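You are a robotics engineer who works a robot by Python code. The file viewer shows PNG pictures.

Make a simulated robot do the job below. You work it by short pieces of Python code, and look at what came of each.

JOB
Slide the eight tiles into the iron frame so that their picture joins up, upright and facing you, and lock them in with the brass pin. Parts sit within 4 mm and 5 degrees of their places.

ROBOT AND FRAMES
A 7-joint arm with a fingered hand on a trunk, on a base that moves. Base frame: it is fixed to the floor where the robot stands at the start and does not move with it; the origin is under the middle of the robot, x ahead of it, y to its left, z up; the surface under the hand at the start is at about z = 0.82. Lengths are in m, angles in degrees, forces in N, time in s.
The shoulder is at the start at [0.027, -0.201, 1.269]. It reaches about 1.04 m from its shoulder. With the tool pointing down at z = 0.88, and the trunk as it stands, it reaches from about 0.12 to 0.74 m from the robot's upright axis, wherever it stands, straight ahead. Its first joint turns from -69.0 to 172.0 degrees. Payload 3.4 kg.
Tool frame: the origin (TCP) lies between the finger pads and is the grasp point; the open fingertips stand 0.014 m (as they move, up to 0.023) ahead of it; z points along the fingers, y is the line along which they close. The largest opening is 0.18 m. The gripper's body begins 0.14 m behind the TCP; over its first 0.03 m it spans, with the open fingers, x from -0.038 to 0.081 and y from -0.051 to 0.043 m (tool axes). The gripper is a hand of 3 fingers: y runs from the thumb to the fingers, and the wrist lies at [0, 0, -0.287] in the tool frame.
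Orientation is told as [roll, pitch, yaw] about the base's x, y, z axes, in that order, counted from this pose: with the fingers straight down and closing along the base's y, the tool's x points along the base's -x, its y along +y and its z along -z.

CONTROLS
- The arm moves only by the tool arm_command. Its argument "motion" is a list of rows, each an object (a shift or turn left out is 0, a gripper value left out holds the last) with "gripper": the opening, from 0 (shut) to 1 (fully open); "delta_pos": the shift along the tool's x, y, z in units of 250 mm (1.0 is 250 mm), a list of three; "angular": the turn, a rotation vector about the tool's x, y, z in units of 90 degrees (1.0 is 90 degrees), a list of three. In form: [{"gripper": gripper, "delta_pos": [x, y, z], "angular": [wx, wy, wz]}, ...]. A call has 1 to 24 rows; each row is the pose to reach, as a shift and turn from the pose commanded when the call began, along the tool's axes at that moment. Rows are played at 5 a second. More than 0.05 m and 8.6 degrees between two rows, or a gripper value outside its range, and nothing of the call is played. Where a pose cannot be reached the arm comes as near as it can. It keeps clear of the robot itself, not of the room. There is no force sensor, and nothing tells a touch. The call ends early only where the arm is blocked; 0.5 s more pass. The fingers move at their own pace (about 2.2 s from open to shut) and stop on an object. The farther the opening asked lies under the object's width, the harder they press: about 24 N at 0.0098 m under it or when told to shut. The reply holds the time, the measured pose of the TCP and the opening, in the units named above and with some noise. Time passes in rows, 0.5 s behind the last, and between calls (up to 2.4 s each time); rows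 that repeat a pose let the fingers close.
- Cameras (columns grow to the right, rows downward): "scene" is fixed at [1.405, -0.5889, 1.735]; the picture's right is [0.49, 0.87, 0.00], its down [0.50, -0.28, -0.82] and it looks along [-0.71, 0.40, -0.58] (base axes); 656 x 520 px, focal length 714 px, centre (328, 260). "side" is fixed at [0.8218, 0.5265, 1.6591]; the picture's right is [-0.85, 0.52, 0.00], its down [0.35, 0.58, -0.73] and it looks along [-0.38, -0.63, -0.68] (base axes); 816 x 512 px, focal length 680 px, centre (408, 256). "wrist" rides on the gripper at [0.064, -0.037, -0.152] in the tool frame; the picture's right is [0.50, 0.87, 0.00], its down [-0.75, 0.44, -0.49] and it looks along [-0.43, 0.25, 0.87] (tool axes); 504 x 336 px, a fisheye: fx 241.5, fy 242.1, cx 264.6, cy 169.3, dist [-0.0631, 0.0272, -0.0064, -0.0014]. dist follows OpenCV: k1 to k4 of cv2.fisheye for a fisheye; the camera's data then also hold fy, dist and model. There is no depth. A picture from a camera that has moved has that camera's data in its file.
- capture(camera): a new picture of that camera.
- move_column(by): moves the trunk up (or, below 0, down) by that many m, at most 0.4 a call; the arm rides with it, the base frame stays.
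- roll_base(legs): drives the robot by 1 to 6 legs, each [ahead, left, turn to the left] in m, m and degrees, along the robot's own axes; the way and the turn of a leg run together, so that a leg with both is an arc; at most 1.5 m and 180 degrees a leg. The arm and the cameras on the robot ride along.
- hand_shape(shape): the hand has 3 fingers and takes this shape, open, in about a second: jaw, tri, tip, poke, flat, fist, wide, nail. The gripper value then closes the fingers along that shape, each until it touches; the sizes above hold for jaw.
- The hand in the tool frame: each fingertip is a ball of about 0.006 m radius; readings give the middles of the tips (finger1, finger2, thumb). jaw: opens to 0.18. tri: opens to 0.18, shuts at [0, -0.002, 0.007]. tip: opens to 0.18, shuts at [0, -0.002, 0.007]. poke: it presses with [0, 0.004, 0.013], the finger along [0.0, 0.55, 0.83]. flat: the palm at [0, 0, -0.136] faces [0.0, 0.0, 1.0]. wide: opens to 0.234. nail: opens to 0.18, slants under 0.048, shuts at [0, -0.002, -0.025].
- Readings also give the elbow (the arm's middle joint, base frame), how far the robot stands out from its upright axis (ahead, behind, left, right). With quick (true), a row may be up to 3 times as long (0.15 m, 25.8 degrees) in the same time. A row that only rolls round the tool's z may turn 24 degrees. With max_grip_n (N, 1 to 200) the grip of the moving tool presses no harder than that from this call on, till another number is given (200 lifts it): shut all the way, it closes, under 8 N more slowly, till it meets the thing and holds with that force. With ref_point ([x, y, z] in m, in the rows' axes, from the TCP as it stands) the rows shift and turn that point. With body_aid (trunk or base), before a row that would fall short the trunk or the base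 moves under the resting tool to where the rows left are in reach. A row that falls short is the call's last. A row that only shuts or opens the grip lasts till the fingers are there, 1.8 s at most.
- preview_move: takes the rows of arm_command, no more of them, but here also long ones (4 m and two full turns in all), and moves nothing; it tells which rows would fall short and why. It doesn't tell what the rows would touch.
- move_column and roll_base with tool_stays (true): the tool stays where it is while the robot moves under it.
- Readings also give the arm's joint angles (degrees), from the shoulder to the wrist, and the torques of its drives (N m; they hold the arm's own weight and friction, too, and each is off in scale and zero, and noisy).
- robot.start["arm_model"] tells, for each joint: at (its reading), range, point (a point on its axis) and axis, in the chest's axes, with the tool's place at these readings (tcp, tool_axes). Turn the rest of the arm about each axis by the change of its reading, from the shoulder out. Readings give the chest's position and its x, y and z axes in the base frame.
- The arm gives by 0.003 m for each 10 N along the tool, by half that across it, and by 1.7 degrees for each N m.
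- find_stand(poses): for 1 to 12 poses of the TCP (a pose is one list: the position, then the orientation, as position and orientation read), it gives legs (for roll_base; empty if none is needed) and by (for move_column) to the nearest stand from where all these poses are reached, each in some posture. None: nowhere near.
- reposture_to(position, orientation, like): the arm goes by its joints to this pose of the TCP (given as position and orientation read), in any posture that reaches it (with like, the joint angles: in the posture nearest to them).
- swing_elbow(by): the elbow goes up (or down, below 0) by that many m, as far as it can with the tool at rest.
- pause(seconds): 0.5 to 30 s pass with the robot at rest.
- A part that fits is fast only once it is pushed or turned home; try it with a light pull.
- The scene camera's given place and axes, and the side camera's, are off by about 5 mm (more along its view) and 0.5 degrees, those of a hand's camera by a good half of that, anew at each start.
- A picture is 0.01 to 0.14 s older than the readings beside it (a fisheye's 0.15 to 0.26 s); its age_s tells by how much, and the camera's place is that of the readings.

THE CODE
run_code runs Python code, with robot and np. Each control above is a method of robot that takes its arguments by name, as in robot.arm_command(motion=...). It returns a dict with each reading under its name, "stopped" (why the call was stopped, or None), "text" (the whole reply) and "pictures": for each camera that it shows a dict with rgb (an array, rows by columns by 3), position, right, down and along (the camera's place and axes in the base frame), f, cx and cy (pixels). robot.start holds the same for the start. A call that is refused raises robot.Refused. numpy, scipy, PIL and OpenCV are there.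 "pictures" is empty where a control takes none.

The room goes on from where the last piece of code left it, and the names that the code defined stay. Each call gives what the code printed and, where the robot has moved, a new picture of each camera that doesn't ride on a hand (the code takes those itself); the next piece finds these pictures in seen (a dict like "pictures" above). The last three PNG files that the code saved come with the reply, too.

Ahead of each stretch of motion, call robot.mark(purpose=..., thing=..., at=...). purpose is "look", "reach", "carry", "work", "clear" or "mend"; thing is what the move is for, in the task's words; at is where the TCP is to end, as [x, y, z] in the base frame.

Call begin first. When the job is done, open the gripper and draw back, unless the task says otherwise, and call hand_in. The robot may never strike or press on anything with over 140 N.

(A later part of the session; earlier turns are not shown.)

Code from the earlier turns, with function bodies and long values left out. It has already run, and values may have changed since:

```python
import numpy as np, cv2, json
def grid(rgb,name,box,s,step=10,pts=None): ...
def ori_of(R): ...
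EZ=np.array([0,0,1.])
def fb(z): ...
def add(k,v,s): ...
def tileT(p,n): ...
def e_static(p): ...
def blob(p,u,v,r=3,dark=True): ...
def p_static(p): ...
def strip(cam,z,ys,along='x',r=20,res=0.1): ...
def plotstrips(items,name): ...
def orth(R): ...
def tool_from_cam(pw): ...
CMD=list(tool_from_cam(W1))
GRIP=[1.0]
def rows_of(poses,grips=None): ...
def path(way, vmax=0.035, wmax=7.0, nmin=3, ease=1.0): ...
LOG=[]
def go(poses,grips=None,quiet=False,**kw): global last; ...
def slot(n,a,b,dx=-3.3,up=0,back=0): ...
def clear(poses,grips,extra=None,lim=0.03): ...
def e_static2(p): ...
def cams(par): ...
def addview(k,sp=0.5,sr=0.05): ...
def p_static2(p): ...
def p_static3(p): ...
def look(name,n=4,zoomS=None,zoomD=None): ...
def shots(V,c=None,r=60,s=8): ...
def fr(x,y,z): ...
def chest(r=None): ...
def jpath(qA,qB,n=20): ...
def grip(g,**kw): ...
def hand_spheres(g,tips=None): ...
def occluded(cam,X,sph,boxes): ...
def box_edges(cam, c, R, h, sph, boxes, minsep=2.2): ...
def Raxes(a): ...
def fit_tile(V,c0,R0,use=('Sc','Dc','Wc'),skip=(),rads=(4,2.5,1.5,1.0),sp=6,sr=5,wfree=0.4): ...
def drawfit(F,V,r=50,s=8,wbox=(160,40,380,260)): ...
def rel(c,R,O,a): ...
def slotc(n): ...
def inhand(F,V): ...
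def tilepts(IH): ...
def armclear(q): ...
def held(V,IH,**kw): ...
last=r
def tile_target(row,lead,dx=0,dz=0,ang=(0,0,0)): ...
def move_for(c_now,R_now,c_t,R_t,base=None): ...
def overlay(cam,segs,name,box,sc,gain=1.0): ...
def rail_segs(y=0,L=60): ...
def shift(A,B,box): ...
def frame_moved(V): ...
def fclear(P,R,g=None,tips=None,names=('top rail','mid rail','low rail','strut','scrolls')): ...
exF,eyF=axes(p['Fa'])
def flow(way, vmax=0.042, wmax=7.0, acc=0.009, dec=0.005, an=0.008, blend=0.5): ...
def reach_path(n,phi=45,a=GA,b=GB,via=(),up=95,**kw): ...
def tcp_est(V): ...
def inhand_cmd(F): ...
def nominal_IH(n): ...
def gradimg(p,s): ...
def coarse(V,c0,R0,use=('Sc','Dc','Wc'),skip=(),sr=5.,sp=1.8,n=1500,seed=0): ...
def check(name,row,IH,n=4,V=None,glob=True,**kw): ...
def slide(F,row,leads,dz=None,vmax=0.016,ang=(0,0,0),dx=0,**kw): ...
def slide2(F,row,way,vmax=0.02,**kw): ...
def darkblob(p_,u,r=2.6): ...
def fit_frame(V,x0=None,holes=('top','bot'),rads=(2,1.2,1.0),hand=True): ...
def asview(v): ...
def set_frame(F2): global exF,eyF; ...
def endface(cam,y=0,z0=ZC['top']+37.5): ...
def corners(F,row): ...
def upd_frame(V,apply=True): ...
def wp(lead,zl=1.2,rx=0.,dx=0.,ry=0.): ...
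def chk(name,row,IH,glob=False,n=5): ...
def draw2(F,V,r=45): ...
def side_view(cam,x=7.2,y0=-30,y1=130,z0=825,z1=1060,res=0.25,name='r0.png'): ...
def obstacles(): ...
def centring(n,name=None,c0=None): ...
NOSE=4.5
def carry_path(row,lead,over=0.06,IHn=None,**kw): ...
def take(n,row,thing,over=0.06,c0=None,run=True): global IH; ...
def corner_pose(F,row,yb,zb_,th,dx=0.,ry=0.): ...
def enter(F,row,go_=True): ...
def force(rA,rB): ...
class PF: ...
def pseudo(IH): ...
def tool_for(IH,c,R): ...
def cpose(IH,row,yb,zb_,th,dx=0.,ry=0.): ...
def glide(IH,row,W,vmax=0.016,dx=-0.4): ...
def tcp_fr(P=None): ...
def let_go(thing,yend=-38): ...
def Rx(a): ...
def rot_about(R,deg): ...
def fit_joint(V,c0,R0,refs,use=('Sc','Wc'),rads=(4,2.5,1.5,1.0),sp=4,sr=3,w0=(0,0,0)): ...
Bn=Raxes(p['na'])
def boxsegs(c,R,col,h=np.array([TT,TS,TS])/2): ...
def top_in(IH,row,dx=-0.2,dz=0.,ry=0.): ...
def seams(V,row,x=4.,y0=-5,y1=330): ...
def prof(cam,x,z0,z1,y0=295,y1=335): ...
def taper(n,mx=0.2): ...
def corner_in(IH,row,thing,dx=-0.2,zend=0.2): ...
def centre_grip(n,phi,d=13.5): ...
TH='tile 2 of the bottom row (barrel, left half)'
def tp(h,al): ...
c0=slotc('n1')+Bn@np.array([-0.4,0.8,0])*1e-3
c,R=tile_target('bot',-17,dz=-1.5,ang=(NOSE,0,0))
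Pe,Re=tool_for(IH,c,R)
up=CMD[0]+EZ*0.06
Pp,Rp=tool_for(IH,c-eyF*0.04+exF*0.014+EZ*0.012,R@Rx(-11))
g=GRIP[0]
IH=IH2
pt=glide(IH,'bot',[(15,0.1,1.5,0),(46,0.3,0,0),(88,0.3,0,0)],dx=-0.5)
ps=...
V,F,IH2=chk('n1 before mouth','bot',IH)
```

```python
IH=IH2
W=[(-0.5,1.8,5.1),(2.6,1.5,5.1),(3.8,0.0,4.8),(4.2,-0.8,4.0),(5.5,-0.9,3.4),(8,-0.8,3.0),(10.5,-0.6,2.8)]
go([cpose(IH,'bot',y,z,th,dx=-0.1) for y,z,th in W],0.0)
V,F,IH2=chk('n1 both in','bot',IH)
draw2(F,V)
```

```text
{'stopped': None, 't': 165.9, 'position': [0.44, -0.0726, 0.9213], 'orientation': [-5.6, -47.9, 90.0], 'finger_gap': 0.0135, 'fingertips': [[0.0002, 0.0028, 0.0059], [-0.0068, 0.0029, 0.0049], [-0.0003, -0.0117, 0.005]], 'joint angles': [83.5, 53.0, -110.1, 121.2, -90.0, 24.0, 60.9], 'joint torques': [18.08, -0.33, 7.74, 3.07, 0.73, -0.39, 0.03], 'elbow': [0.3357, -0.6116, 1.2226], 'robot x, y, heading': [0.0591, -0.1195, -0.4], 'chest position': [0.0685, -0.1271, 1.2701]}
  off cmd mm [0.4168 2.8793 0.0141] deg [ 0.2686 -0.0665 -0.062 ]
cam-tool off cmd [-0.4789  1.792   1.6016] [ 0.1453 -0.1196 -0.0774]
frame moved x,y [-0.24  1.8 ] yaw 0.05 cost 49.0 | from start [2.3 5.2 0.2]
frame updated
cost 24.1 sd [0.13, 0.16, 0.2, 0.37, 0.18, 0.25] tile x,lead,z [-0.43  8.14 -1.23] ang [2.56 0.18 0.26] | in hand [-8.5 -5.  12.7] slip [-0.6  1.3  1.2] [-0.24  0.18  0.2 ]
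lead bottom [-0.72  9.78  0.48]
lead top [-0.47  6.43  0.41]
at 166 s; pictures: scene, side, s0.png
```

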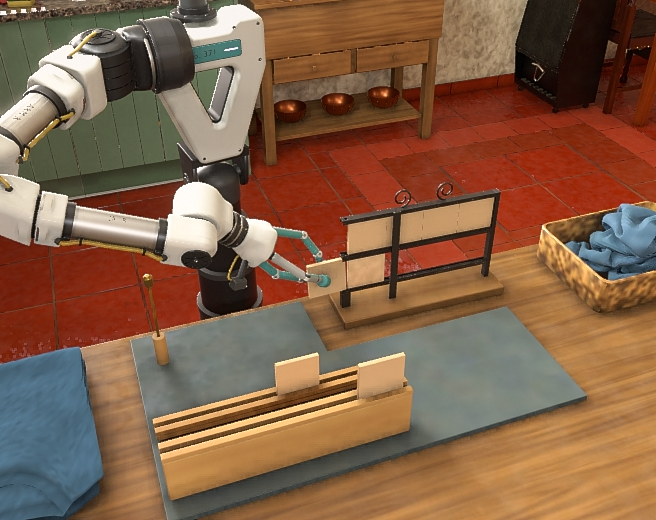

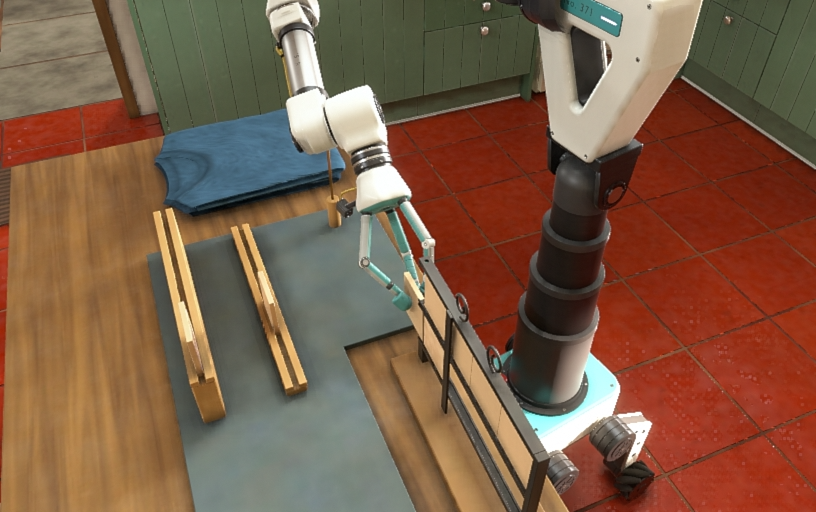

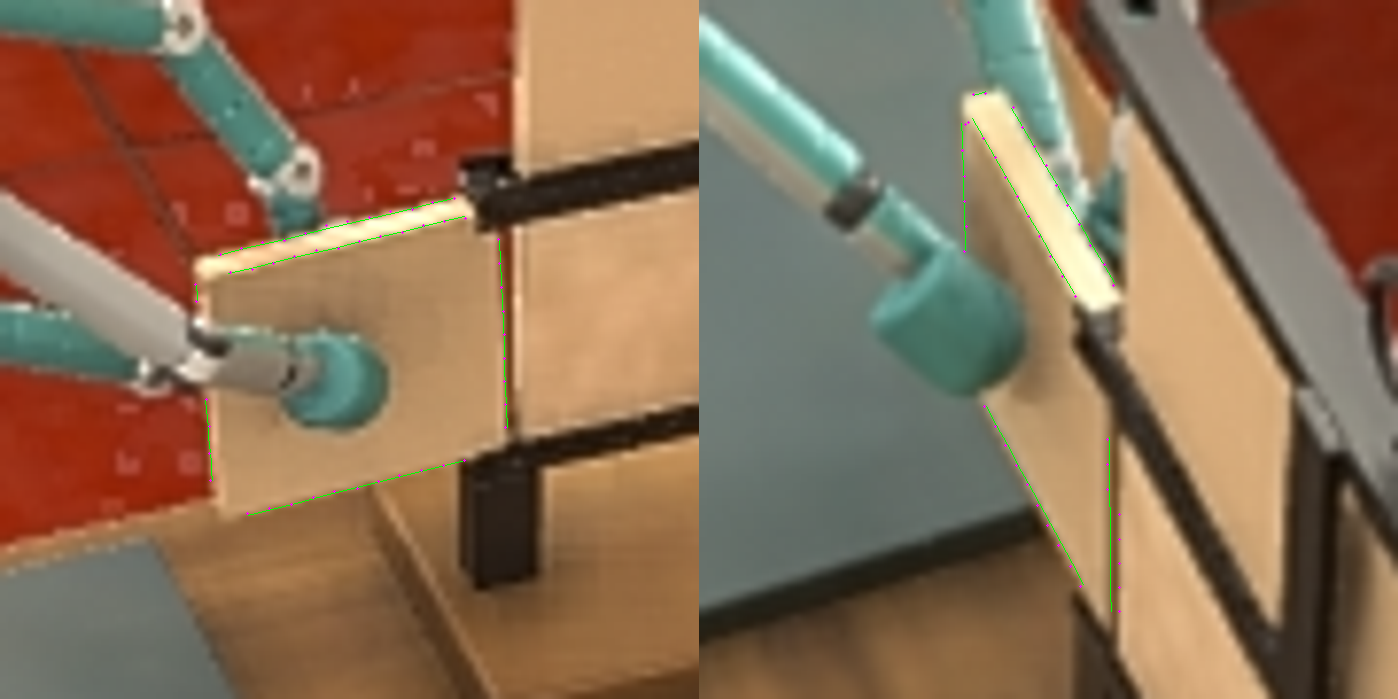

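```python
IHg=((IH[0]+IH2[0]*1.5)/2.5,IH[1])
ps=glide(IHg,'bot',[(14,0.3,1.5,0),(22,0.4,0.4,0),(34,0.5,0,-0.3)],dx=-0.3)
go(ps,0.0)
V,F,IH2=chk('n1 34','bot',IHg)
draw2(F,V)
```

```text
{'stopped': None, 't': 167.2, 'position': [0.4434, -0.05, 0.9234], 'orientation': [-4.8, -44.8, 89.3], 'finger_gap': 0.0135, 'fingertips': [[0.0002, 0.0028, 0.0059], [-0.0068, 0.0029, 0.0049], [-0.0003, -0.0117, 0.005]], 'joint angles': [86.3, 47.1, -109.1, 120.5, -95.8, 28.1, 72.3], 'joint torques': [19.79, -1.53, 9.06, 3.02, 0.95, -0.85, 0.0], 'elbow': [0.3656, -0.5847, 1.2368], 'robot x, y, heading': [0.059, -0.1195, -0.4], 'chest position': [0.0686, -0.1261, 1.2704]}
  off cmd mm [-0.9701 -0.5712 -0.8312] deg [-0.0214  0.2748 -0.1286]
cam-tool off cmd [-0.9697 -0.3023  0.454 ] [ 0.037   0.2863 -0.1201]
frame moved x,y [0.06 0.12] yaw -0.01 cost 51.9 | from start [2.3 5.3 0.2]
cost 21.9 sd [0.11, 0.17, 0.22, 0.4, 0.16, 0.24] tile x,lead,z [-0.61 32.99  1.21] ang [ 1.03 -0.07 -0.86] | in hand [-7.6 -4.8 11.4] slip [-0.3 -1.   0.7] [ 1.02  0.23 -0.86]
lead bottom [ 0.   33.65  1.89]
lead top [-0.1  32.31  1.88]
at 167 s; pictures: scene, side, s0.png
```

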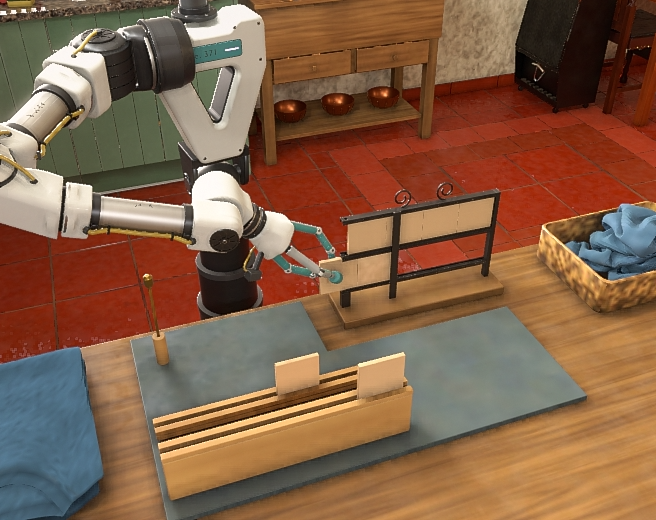

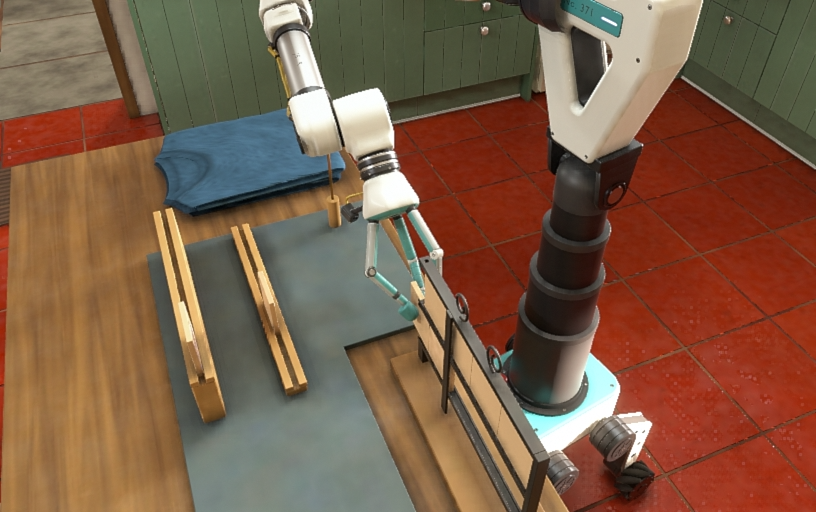

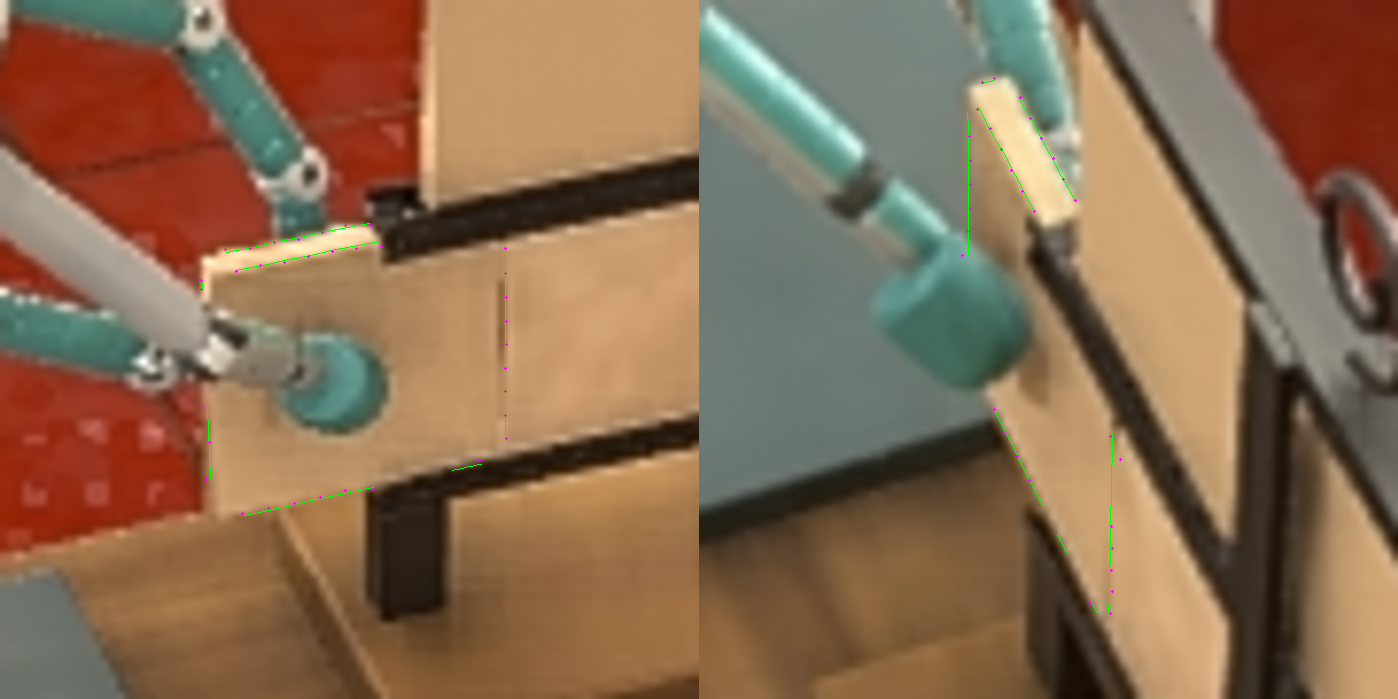

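```python
go(glide(IHg,'bot',[(40,-0.4,-0.8,-0.3),(56,-0.4,-0.8,-0.3)],dx=-0.2),0.0)
V,F,IH2=chk('n1 56','bot',IHg)
side_view(V['Sc'],x=4,y0=-50,y1=200,z0=860,z1=990,res=0.2)
```

```text
{'stopped': None, 't': 168.8, 'position': [0.4491, -0.0276, 0.9259], 'orientation': [-5.0, -44.2, 89.5], 'finger_gap': 0.0135, 'fingertips': [[0.0002, 0.0028, 0.0059], [-0.0068, 0.0029, 0.0049], [-0.0003, -0.0117, 0.005]], 'joint angles': [88.3, 42.6, -109.3, 119.3, -98.2, 28.6, 78.2], 'joint torques': [19.66, -0.5, 8.54, 2.48, 0.82, -0.63, -0.02], 'elbow': [0.387, -0.5634, 1.2379], 'robot x, y, heading': [0.059, -0.1195, -0.4], 'chest position': [0.0699, -0.1274, 1.2667]}
  off cmd mm [ 0.4347 -0.3308  1.8401] deg [ 0.1631 -0.0116 -0.0683]
cam-tool off cmd [-0.9206 -0.8973  0.2388] [ 0.1912 -0.0827 -0.0801]
frame moved x,y [0.17 0.12] yaw -0.04 cost 53.4 | from start [2.5 5.3 0.2]
cost 12.8 sd [0.13, 0.18, 0.23, 0.45, 0.23, 0.24] tile x,lead,z [-0.24 55.94  1.34] ang [ 1.99 -0.19 -0.54] | in hand [-8.2 -5.1 11.3] slip [-0.  -0.5  1.2] [ 2.78  0.12 -0.55]
lead bottom [ 0.24 57.21  2.66]
lead top [-0.01 54.61  2.61]
at 169 s; pictures: scene, side, r0.png
```

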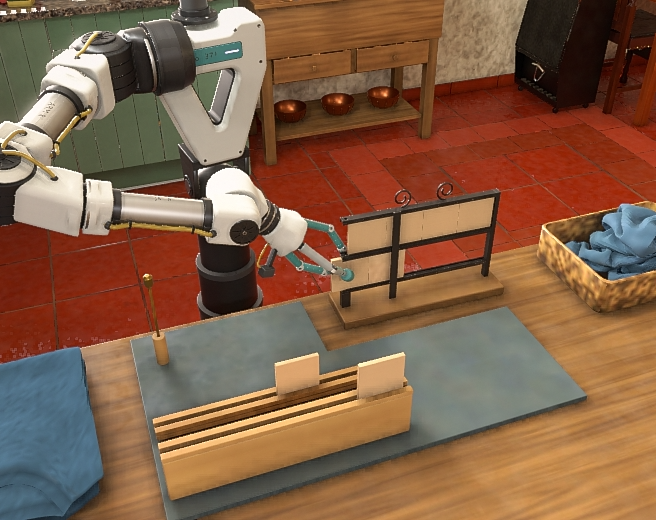

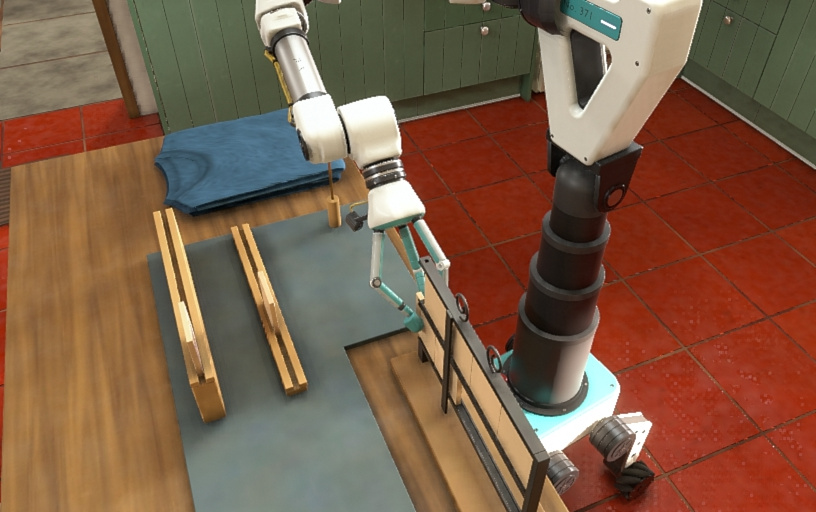

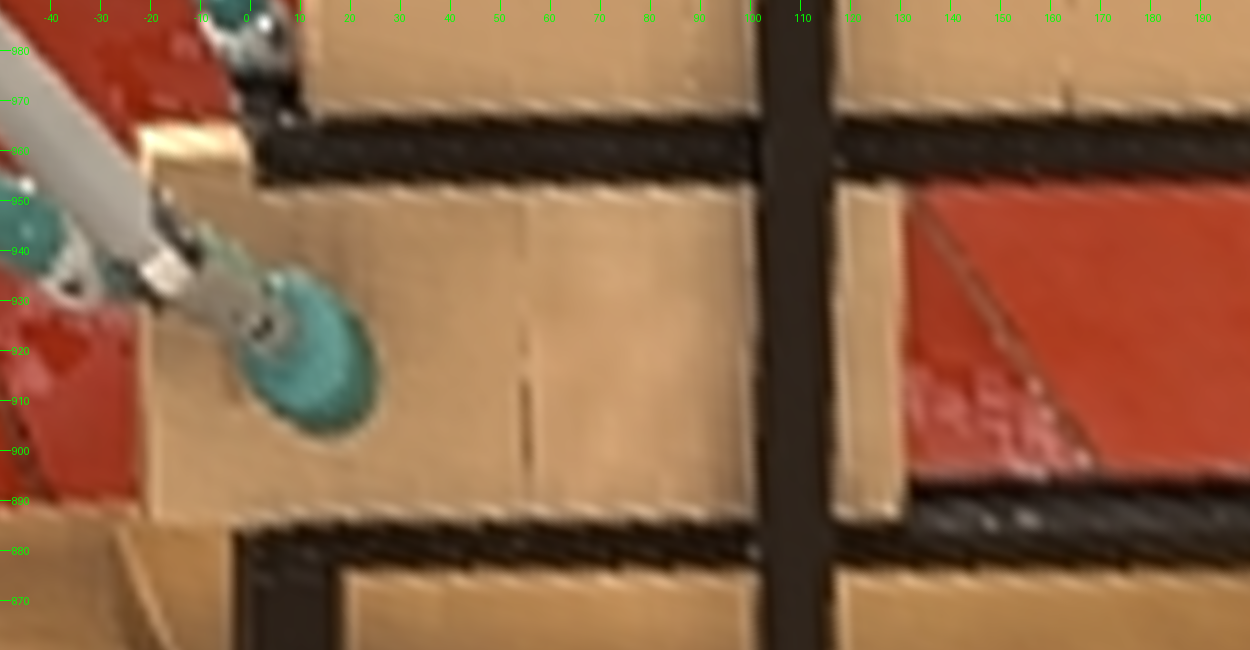

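```python
go(glide(IHg,'bot',[(70,-0.4,-0.8,-0.3),(89,-0.4,-0.8,-0.3)],dx=-0.3),0.0)
V=look('n1 in',3);upd_frame(V)
let_go(TH)
V=look('n1 left',4);upd_frame(V);side_view(V['Sc'],x=4,y1=340,z0=860,res=0.3)
TH='tile 3 of the bottom row (barrel, tap half)'
ps=reach_path('f4',via=[(CMD[0]-eyF*0.025+exF*0.03+EZ*0.04,CMD[1],(0.02,0.08))],up=80);gs=taper(len(ps));clear(ps,gs,lim=0.06)
print(robot.preview_move(motion=rows_of(ps[:24],None))['text'][:200])
```

```text
{'stopped': None, 't': 170.2, 'position': [0.4547, 0.0048, 0.9242], 'orientation': [-5.0, -44.1, 89.5], 'finger_gap': 0.0135, 'fingertips': [[0.0002, 0.0028, 0.0059], [-0.0068, 0.0029, 0.0049], [-0.0003, -0.0117, 0.005]], 'joint angles': [87.5, 37.1, -107.2, 116.6, -100.9, 29.9, 83.3], 'joint torques': [20.92, -1.53, 9.46, 1.9, 0.73, -0.74, 0.03], 'elbow': [0.4101, -0.5295, 1.2336], 'robot x, y, heading': [0.059, -0.1195, -0.4], 'chest position': [0.07, -0.1271, 1.2667]}
  off cmd mm [-0.0056 -0.3735  0.1401] deg [ 0.0631 -0.0107 -0.0683]
cam-tool off cmd [-0.8403  0.3212  0.4445] [0.1011 0.0393 0.0085]
frame moved x,y [0.15 0.14] yaw -0.03 cost 20.8 | from start [2.4 5.3 0.2]
{'stopped': None, 't': 173.4, 'position': [0.4407, -0.0695, 0.9238], 'orientation': [-5.0, -44.2, 89.4], 'finger_gap': 0.0182, 'fingertips': [[0.0041, 0.0059, 0.0059], [-0.0106, 0.0048, 0.0054], [0.0004, -0.0119, 0.0051]], 'joint angles': [88.2, 49.9, -111.2, 121.9, -93.6, 27.8, 69.2], 'joint torques': [17.68, -0.69, 7.8, 2.37, 0.88, -0.29, -0.04], 'elbow': [0.3567, -0.5957, 1.2423], 'robot x, y, heading': [0.059, -0.1195, -0.4], 'chest position': [0.0689, -0.1279, 1.2683]}
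  off cmd mm [-0.0357 -0.8846 -0.2599] deg [ 0.1631 -0.0117 -0.1683]
cam-tool off cmd [-0.4813 -0.3792 -0.4963] [ 0.1671 -0.0068 -0.0792]
frame moved x,y [-0.05  0.23] yaw 0.01 cost 46.8 | from start [2.3 5.5 0.3]
rows 19 clearance: {('top rail', 'finger'): (np.float64(55.5), 4), ('mid rail', 'finger'): (np.float64(16.2), 0), ('low rail', 'finger'): (np.float64(42.3), 0), ('tiles top', 'finger'): (np.float64(33.1), 1), ('tiles bot', 'finger'): (np.float64(27.3), 0), ('n3', 'finger'): (np.float64(59.7), 8), ('f4', 'finger'): (np.float64(2.9), 18), ('rack f', 'finger'): (np.float64(5.3), 18)}
every row is in reach
fingertips at the last pose, as now bent (base frame): [[0.743, -0.146, 0.958], [0.746, -0.137, 0.969], [0.762, -0.146, 0.962]]
at 173 s; pictures: scene, side, r0.png
```

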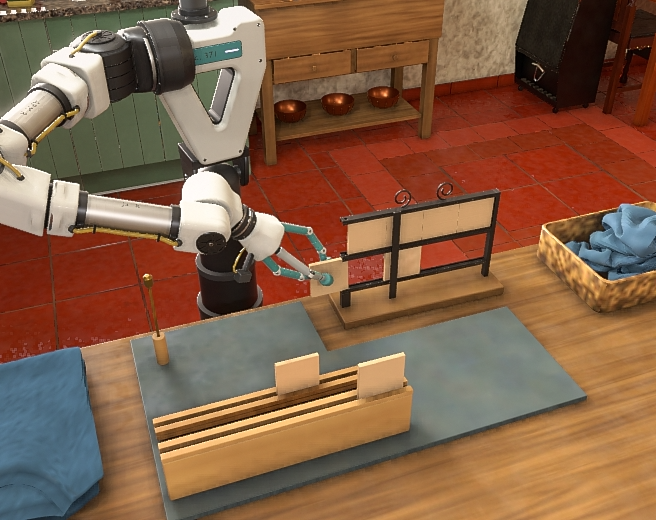

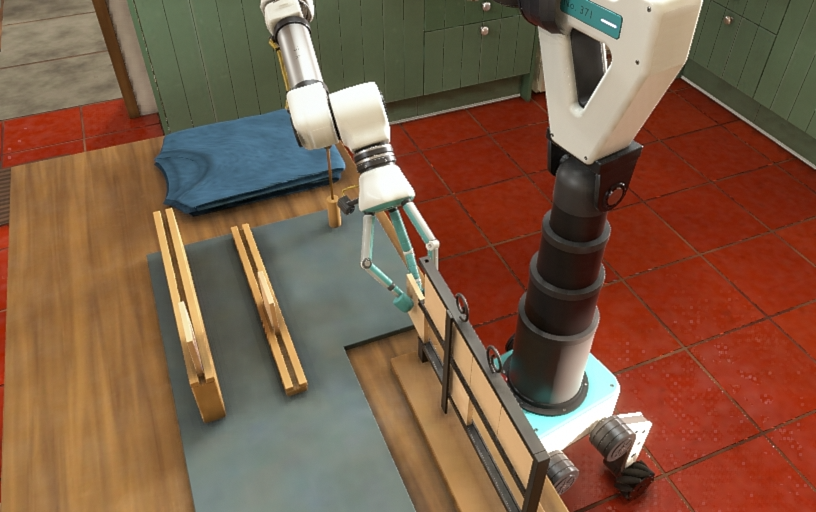

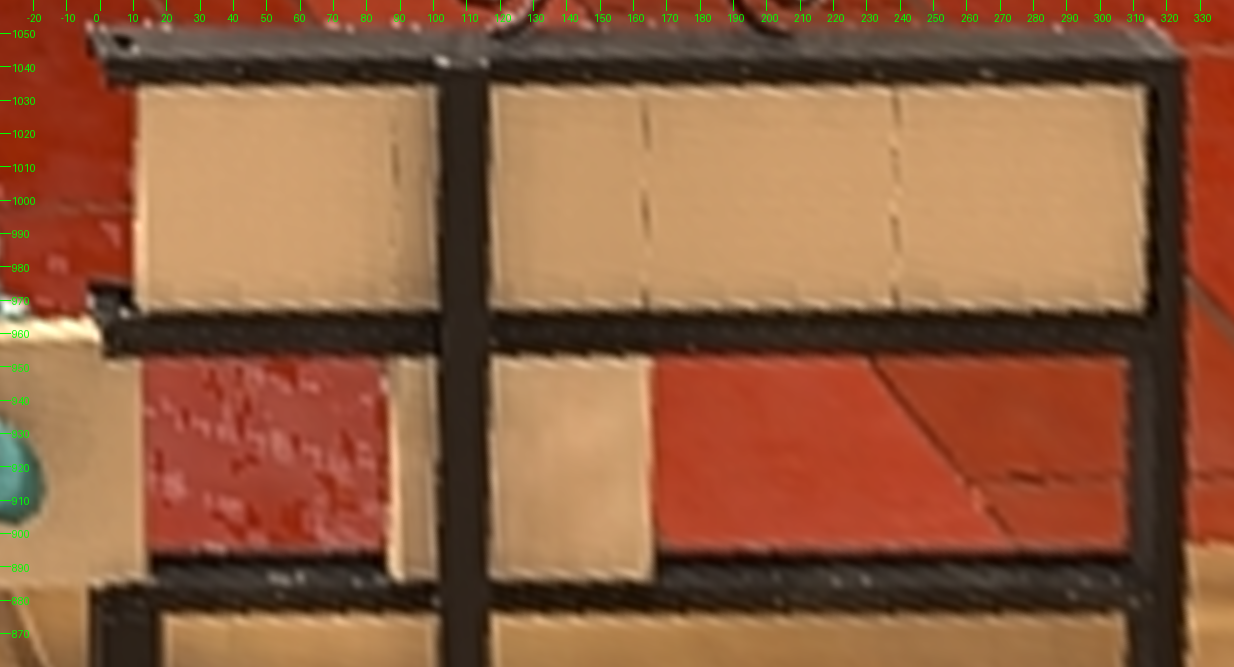

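```python
V,F,IH2=chk('n1 dragged back','bot',IHg)
draw2(F,V);grid(V['Wc']['rgb'],'w0.png',(120,20,420,300),4,20)
for e in LOG[-14:]: r=e[4];print(r['t'],r['finger_gap'],r['fingertips'])
print(last['text'])
```

```text
cam-tool off cmd [-0.4813 -0.3792 -0.4963] [ 0.1671 -0.0068 -0.0792]
frame moved x,y [-0.05  0.23] yaw 0.01 cost 47.0 | from start [2.3 5.5 0.3]
cost 9.6 sd [0.12, 0.17, 0.2, 0.46, 0.18, 0.23] tile x,lead,z [-1.3  13.4  -1.09] ang [ 1.53 -0.24 -1.29] | in hand [-6.4 -4.  12.8] slip [-1.  -1.1 -1.2] [ 2.33  0.07 -1.3 ]
lead bottom [-0.29 14.38 -0.07]
lead top [-0.62 12.37 -0.1 ]
146.1 0.0071 [[0.0041, 0.0047, 0.0067], [-0.003, 0.0032, 0.0069], [0.0001, -0.0093, 0.0054]]
147.9 0.0071 [[0.0041, 0.0047, 0.0067], [-0.003, 0.0032, 0.0069], [0.0001, -0.0093, 0.0054]]
149.3 0.019 [[0.0139, 0.0083, 0.0075], [-0.0143, 0.0085, 0.0075], [-0.0005, -0.0174, 0.0082]]
153.9 0.0215 [[0.0101, 0.006, 0.0053], [-0.007, 0.0057, 0.0046], [0.0007, -0.0132, 0.0059]]
155.6 0.0136 [[0.001, 0.0034, 0.0068], [-0.0057, 0.0036, 0.0053], [-0.0003, -0.0117, 0.005]]
161.8 0.0135 [[0.0002, 0.0028, 0.0059], [-0.0068, 0.0029, 0.0049], [-0.0003, -0.0117, 0.005]]
162.4 0.0135 [[0.0002, 0.0028, 0.0059], [-0.0068, 0.0029, 0.0049], [-0.0003, -0.0117, 0.005]]
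164.0 0.0135 [[0.0002, 0.0028, 0.0059], [-0.0068, 0.0029, 0.0049], [-0.0003, -0.0117, 0.005]]
165.9 0.0135 [[0.0002, 0.0028, 0.0059], [-0.0068, 0.0029, 0.0049], [-0.0003, -0.0117, 0.005]]
167.2 0.0135 [[0.0002, 0.0028, 0.0059], [-0.0068, 0.0029, 0.0049], [-0.0003, -0.0117, 0.005]]
168.8 0.0135 [[0.0002, 0.0028, 0.0059], [-0.0068, 0.0029, 0.0049], [-0.0003, -0.0117, 0.005]]
170.2 0.0135 [[0.0002, 0.0028, 0.0059], [-0.0068, 0.0029, 0.0049], [-0.0003, -0.0117, 0.005]]
171.6 0.0199 [[0.0041, 0.0059, 0.0059], [-0.0106, 0.0048, 0.0054], [0.0001, -0.0141, 0.0049]]
173.4 0.0182 [[0.0041, 0.0059, 0.0059], [-0.0106, 0.0048, 0.0054], [0.0004, -0.0119, 0.0051]]
t: 173.4
position: [0.4407, -0.0695, 0.9238]
orientation: [-5.0, -44.2, 89.4]
finger_gap: 0.0182
shape: jaw
fingertips: [[0.0041, 0.0059, 0.0059], [-0.0106, 0.0048, 0.0054], [0.0004, -0.0119, 0.0051]]
joint angles: [88.2, 49.9, -111.2, 121.9, -93.6, 27.8, 69.2]
joint torques: [17.68, -0.69, 7.8, 2.37, 0.88, -0.29, -0.04]
elbow: [0.3567, -0.5957, 1.2423]
joints allow a turn about the tool's z of: [100.0, -240.0]
trunk travel left (down, up): [-0.375, 0.167]
robot x, y, heading: [0.059, -0.1195, -0.4]
stands out: [0.471, 0.282, 0.269, 0.559]
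chest position: [0.0689, -0.1279, 1.2683]
chest axes: [[0.9996, -0.0022, -0.027], [0.0023, 1.0, 0.0042], [0.027, -0.0042, 0.9996]]
at 173 s; pictures: s0.png, w0.png
```

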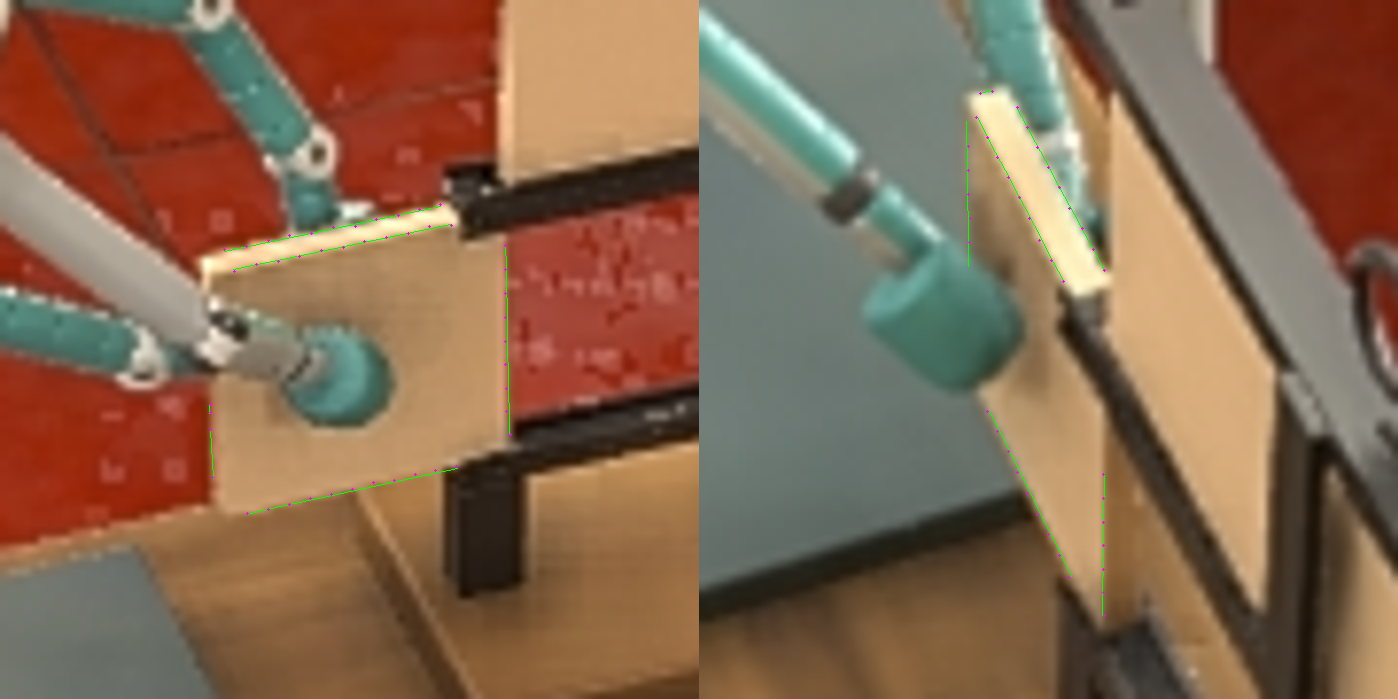

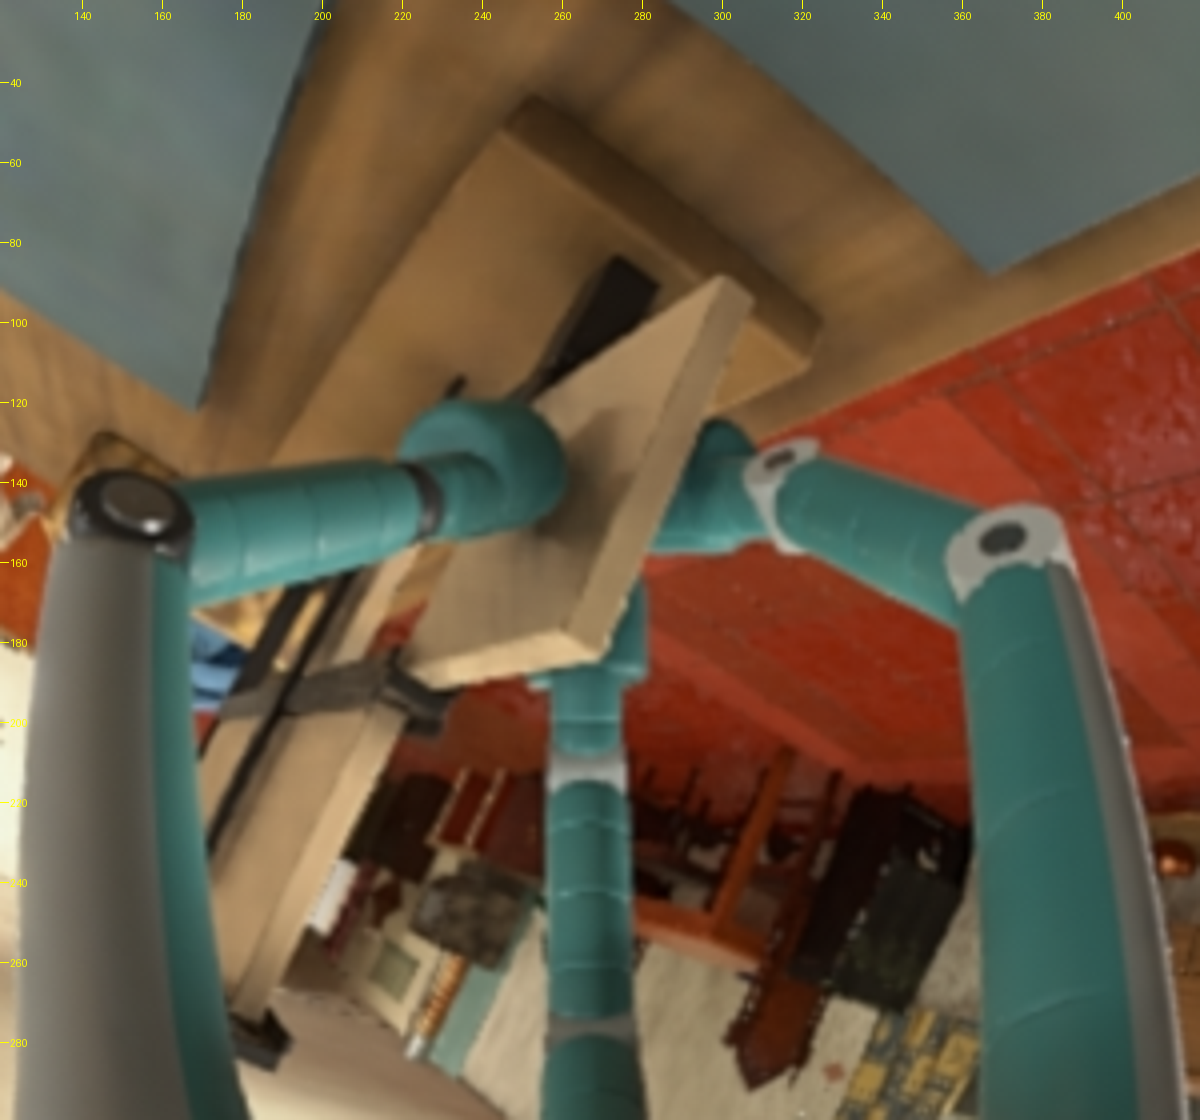

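```python
TH='tile 2 of the bottom row (barrel, left half)'
ps=glide(IHg,'bot',[(24,0.0,-0.3,-0.3),(40,-0.2,-0.6,-0.3),(89,-0.3,-0.7,-0.3)],dx=-0.2)
robot.mark(purpose='mend',thing=TH,at=[float(x) for x in ps[-1][0]])
grip(0.0)
go([tuple(CMD)]+ps,0.0)
V=look('n1 in again',3);upd_frame(V);side_view(V['Sc'],x=4,y1=340,z0=860,res=0.3)
g=GRIP[0];GRIP[0]=0.24;clear([tuple(CMD),(CMD[0]-eyF*0.04,CMD[1]),(CMD[0]-eyF*0.08,CMD[1])],0.24,lim=0.03);GRIP[0]=g
```

```text
{'stopped': None, 't': 174.2, 'position': [0.4409, -0.0693, 0.9238], 'orientation': [-5.0, -44.2, 89.4], 'finger_gap': 0.0145, 'fingertips': [[0.0, 0.0024, 0.0059], [-0.0067, 0.0033, 0.0046], [-0.0005, -0.0124, 0.0051]], 'joint angles': [88.2, 49.9, -111.2, 121.8, -93.5, 27.8, 69.2], 'joint torques': [18.2, -1.4, 7.69, 2.41, 0.77, -0.42, 0.04], 'elbow': [0.3567, -0.5957, 1.2423], 'robot x, y, heading': [0.059, -0.1195, -0.4], 'chest position': [0.0689, -0.1279, 1.2683]}
  off cmd mm [ 0.1643 -0.6846 -0.2599] deg [ 0.1631 -0.0117 -0.1683]
{'stopped': None, 't': 176.4, 'position': [0.4549, 0.0052, 0.9251], 'orientation': [-5.1, -44.2, 89.5], 'finger_gap': 0.0149, 'fingertips': [[0.0007, 0.0036, 0.0046], [-0.0066, 0.0021, 0.0035], [0.0001, -0.0115, 0.0036]], 'joint angles': [87.6, 37.1, -107.8, 116.4, -100.8, 29.4, 83.0], 'joint torques': [18.62, -1.49, 7.2, 0.74, 0.38, 0.06, 0.1], 'elbow': [0.4087, -0.5319, 1.2396], 'robot x, y, heading': [0.059, -0.1195, -0.4], 'chest position': [0.0686, -0.1275, 1.2687]}
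  off cmd mm [0.1093 0.116  1.0308] deg [ 0.0643 -0.0646 -0.1383]
cam-tool off cmd [-0.7774 -0.3716  2.0924] [-0.0005 -0.028  -0.047 ]
frame moved x,y [0.15 0.15] yaw -0.03 cost 21.5 | from start [2.4 5.3 0.2]
rows 3 clearance: {('top rail', 'finger'): (np.float64(16.1), 0), ('top rail', 'body'): (np.float64(28.2), 0), ('mid rail', 'finger'): (np.float64(9.2), 2), ('low rail', 'finger'): (np.float64(5.8), 0), ('tiles top', 'finger'): (np.float64(17.1), 1), ('tiles bot', 'finger'): (np.float64(3.2), 0)}
at 176 s; pictures: scene, side, r0.png
```

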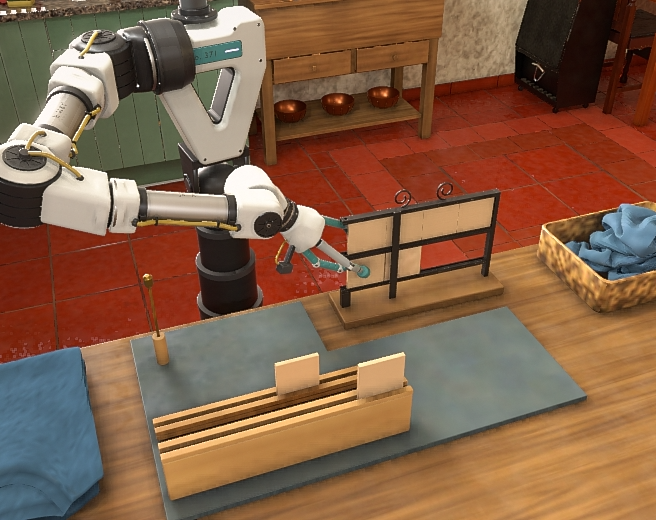

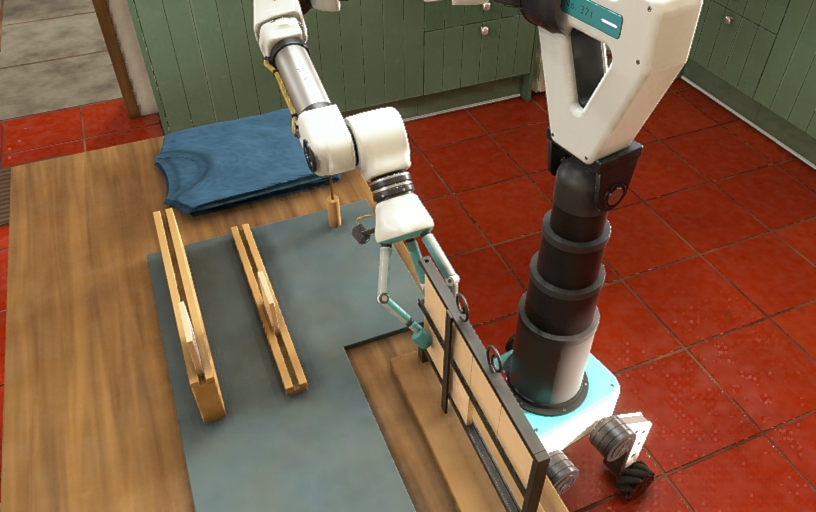

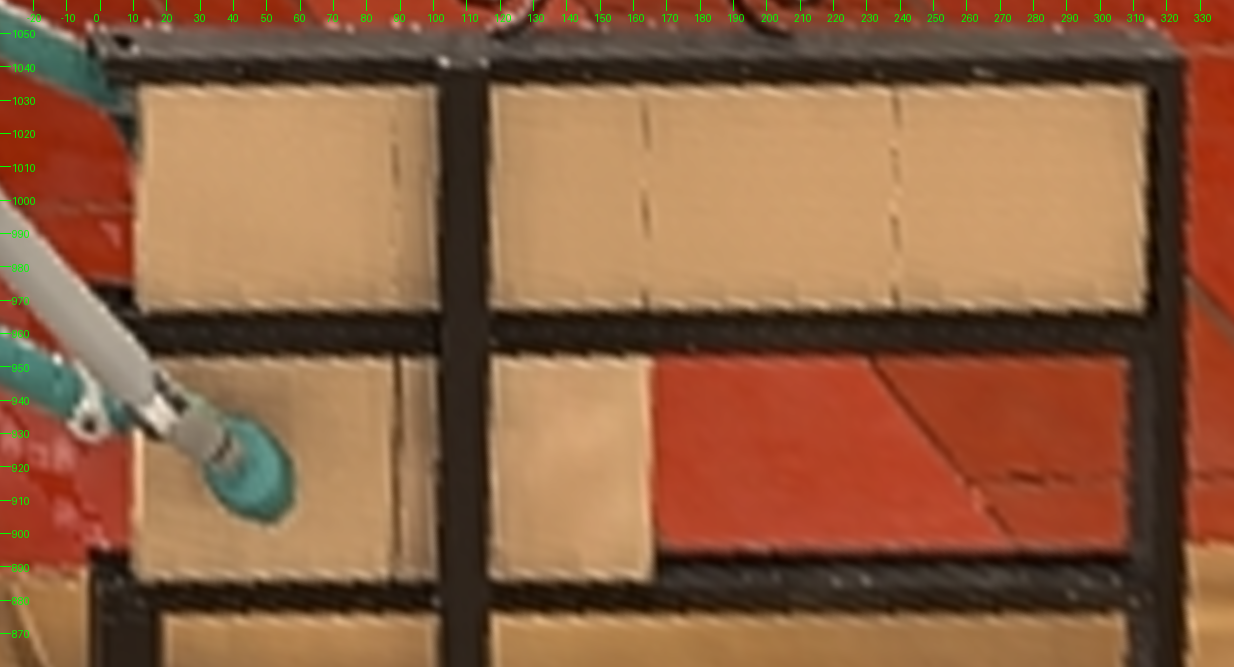

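```python
def let_go(thing,g=0.22,yend=-38):
    d=(tcp_fr()[1]-yend)*1e-3;end=CMD[0]-eyF*d
    robot.mark(purpose='clear',thing=thing,at=[float(x) for x in end])
    r=grip(g,quiet=True);t=np.array(r['fingertips']);print('opened',r['finger_gap'],t.tolist())
    if t[2,1]>-0.019 or min(t[0,1],t[1,1])<0.009: print('NOT OPEN');return False
    go(flow([(end,CMD[1])],vmax=0.035,dec=0.012),g);return True
ok=let_go(TH)
V=look('n1 left',4);upd_frame(V);side_view(V['Sc'],x=4,y1=340,z0=860,res=0.3)
```

```text
opened 0.0383 [[0.0229, 0.0122, 0.0084], [-0.0224, 0.0129, 0.0069], [-0.0002, -0.0268, 0.0081]]
{'stopped': None, 't': 179.6, 'position': [0.4401, -0.0678, 0.9244], 'orientation': [-5.1, -44.2, 89.5], 'finger_gap': 0.0381, 'fingertips': [[0.0229, 0.0122, 0.0084], [-0.0224, 0.0129, 0.0069], [-0.0002, -0.0268, 0.0081]], 'joint angles': [88.3, 50.1, -110.8, 122.2, -93.8, 28.1, 69.6], 'joint torques': [17.41, -0.44, 7.34, 2.42, 0.81, -0.19, -0.02], 'elbow': [0.3524, -0.5997, 1.2412], 'robot x, y, heading': [0.059, -0.1195, -0.4], 'chest position': [0.0682, -0.1264, 1.2665]}
  off cmd mm [-0.7342  0.834   0.3308] deg [ 0.0643 -0.0646 -0.1383]
cam-tool off cmd [-1.9854 -0.1645  1.9226] [ 0.0093 -0.0183  0.0101]
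frame moved x,y [0.11 0.12] yaw -0.03 cost 59.1 | from start [2.4 5.3 0.2]
at 180 s; pictures: scene, side, r0.png
```

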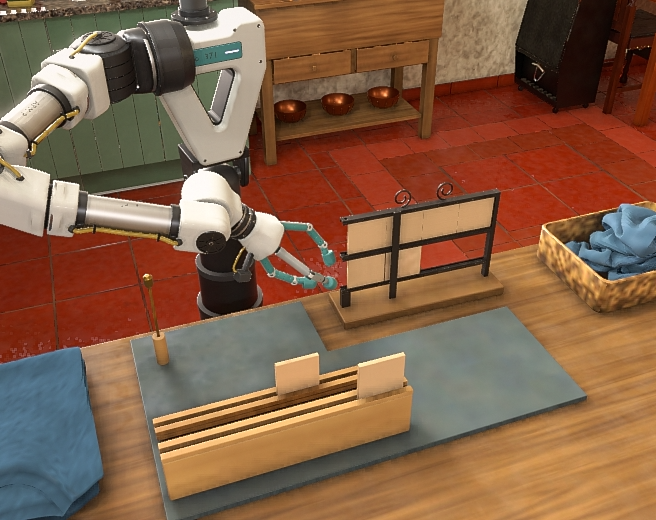

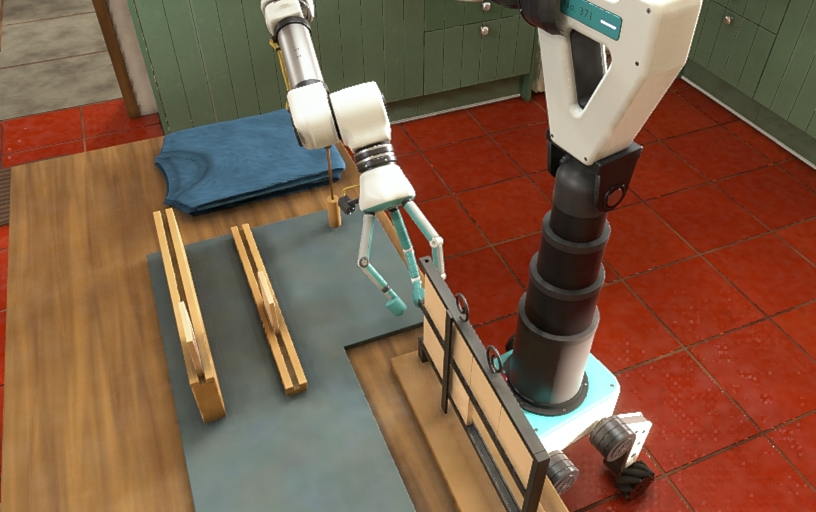

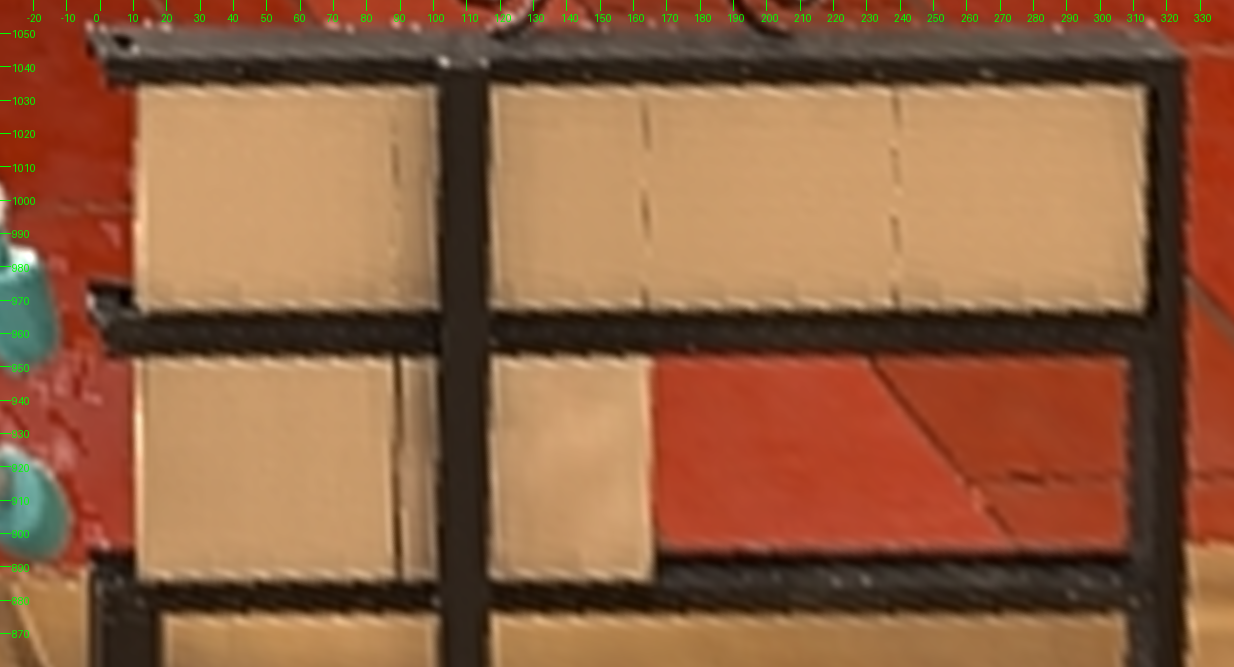

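```python
TH='tile 3 of the bottom row (barrel, tap half)'
ps=reach_path('f4',via=[(CMD[0]-eyF*0.025+exF*0.03+EZ*0.04,CMD[1],(0.02,0.08))],up=80)
n=len(ps);gs=[0.22]*3+[0.19,0.16]+[0.14]*(n-5);clear(ps,gs,lim=0.04)
robot.mark(purpose='reach',thing=TH,at=[float(x) for x in ps[-1][0]])
go(ps,gs)
V,F=centring('f4')
draw2(F,V)
ps=take('f4','bot',TH,run=False)
```

```text
rows 19 clearance: {('mid rail', 'finger'): (np.float64(13.4), 1), ('tiles top', 'finger'): (np.float64(29.4), 1), ('tiles bot', 'finger'): (np.float64(25.9), 0), ('f4', 'finger'): (np.float64(3.5), 16), ('rack f', 'finger'): (np.float64(4.6), 18)}
{'stopped': None, 't': 183.9, 'position': [0.7494, -0.1482, 0.9651], 'orientation': [0.1, -45.0, 80.6], 'finger_gap': 0.0262, 'fingertips': [[0.0152, 0.0096, 0.007], [-0.0159, 0.0098, 0.0068], [0.0009, -0.019, 0.0073]], 'joint angles': [82.0, 36.7, -96.4, 64.6, -48.2, 53.6, 18.2], 'joint torques': [26.49, -0.43, 8.22, 0.2, 0.92, -0.01, -0.01], 'elbow': [0.4073, -0.5264, 1.2131], 'robot x, y, heading': [0.059, -0.1195, -0.4], 'chest position': [0.0683, -0.1274, 1.2712]}
  off cmd mm [ 0.313  -0.2308 -0.1239] deg [ 0.0115  0.0698 -0.0252]
cam-tool off cmd [-0.9552 -1.0051  1.5303] [-0.0121  0.0624 -0.1534]
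cost 45 tile vs slot (array([ 0.2901,  0.0001, -0.2874]), array([ 0.5182, -0.9042, -0.1033]))
TCP-tile centre: cmd [ -4.2 -10.5   8.8] reading [ -3.8 -10.7   8.7] cam [ -5.  -11.6  10.3] vision [ -2.4 -14.8  11.4]
rows 19 clearance: {('rack f', 'finger'): (np.float64(11.7), 0), ('rack f', 'held'): (np.float64(-10.7), 0), ('n3', 'held'): (np.float64(28.4), 9), ('mid rail', 'held'): (np.float64(20.1), 18), ('low rail', 'held'): (np.float64(14.2), 18), ('tiles bot', 'held'): (np.float64(27.2), 18), ('tiles top', 'held'): (np.float64(34.1), 18), ('board', 'held'): (np.float64(41.9), 18)}
at 184 s; pictures: scene, side, s0.png
```

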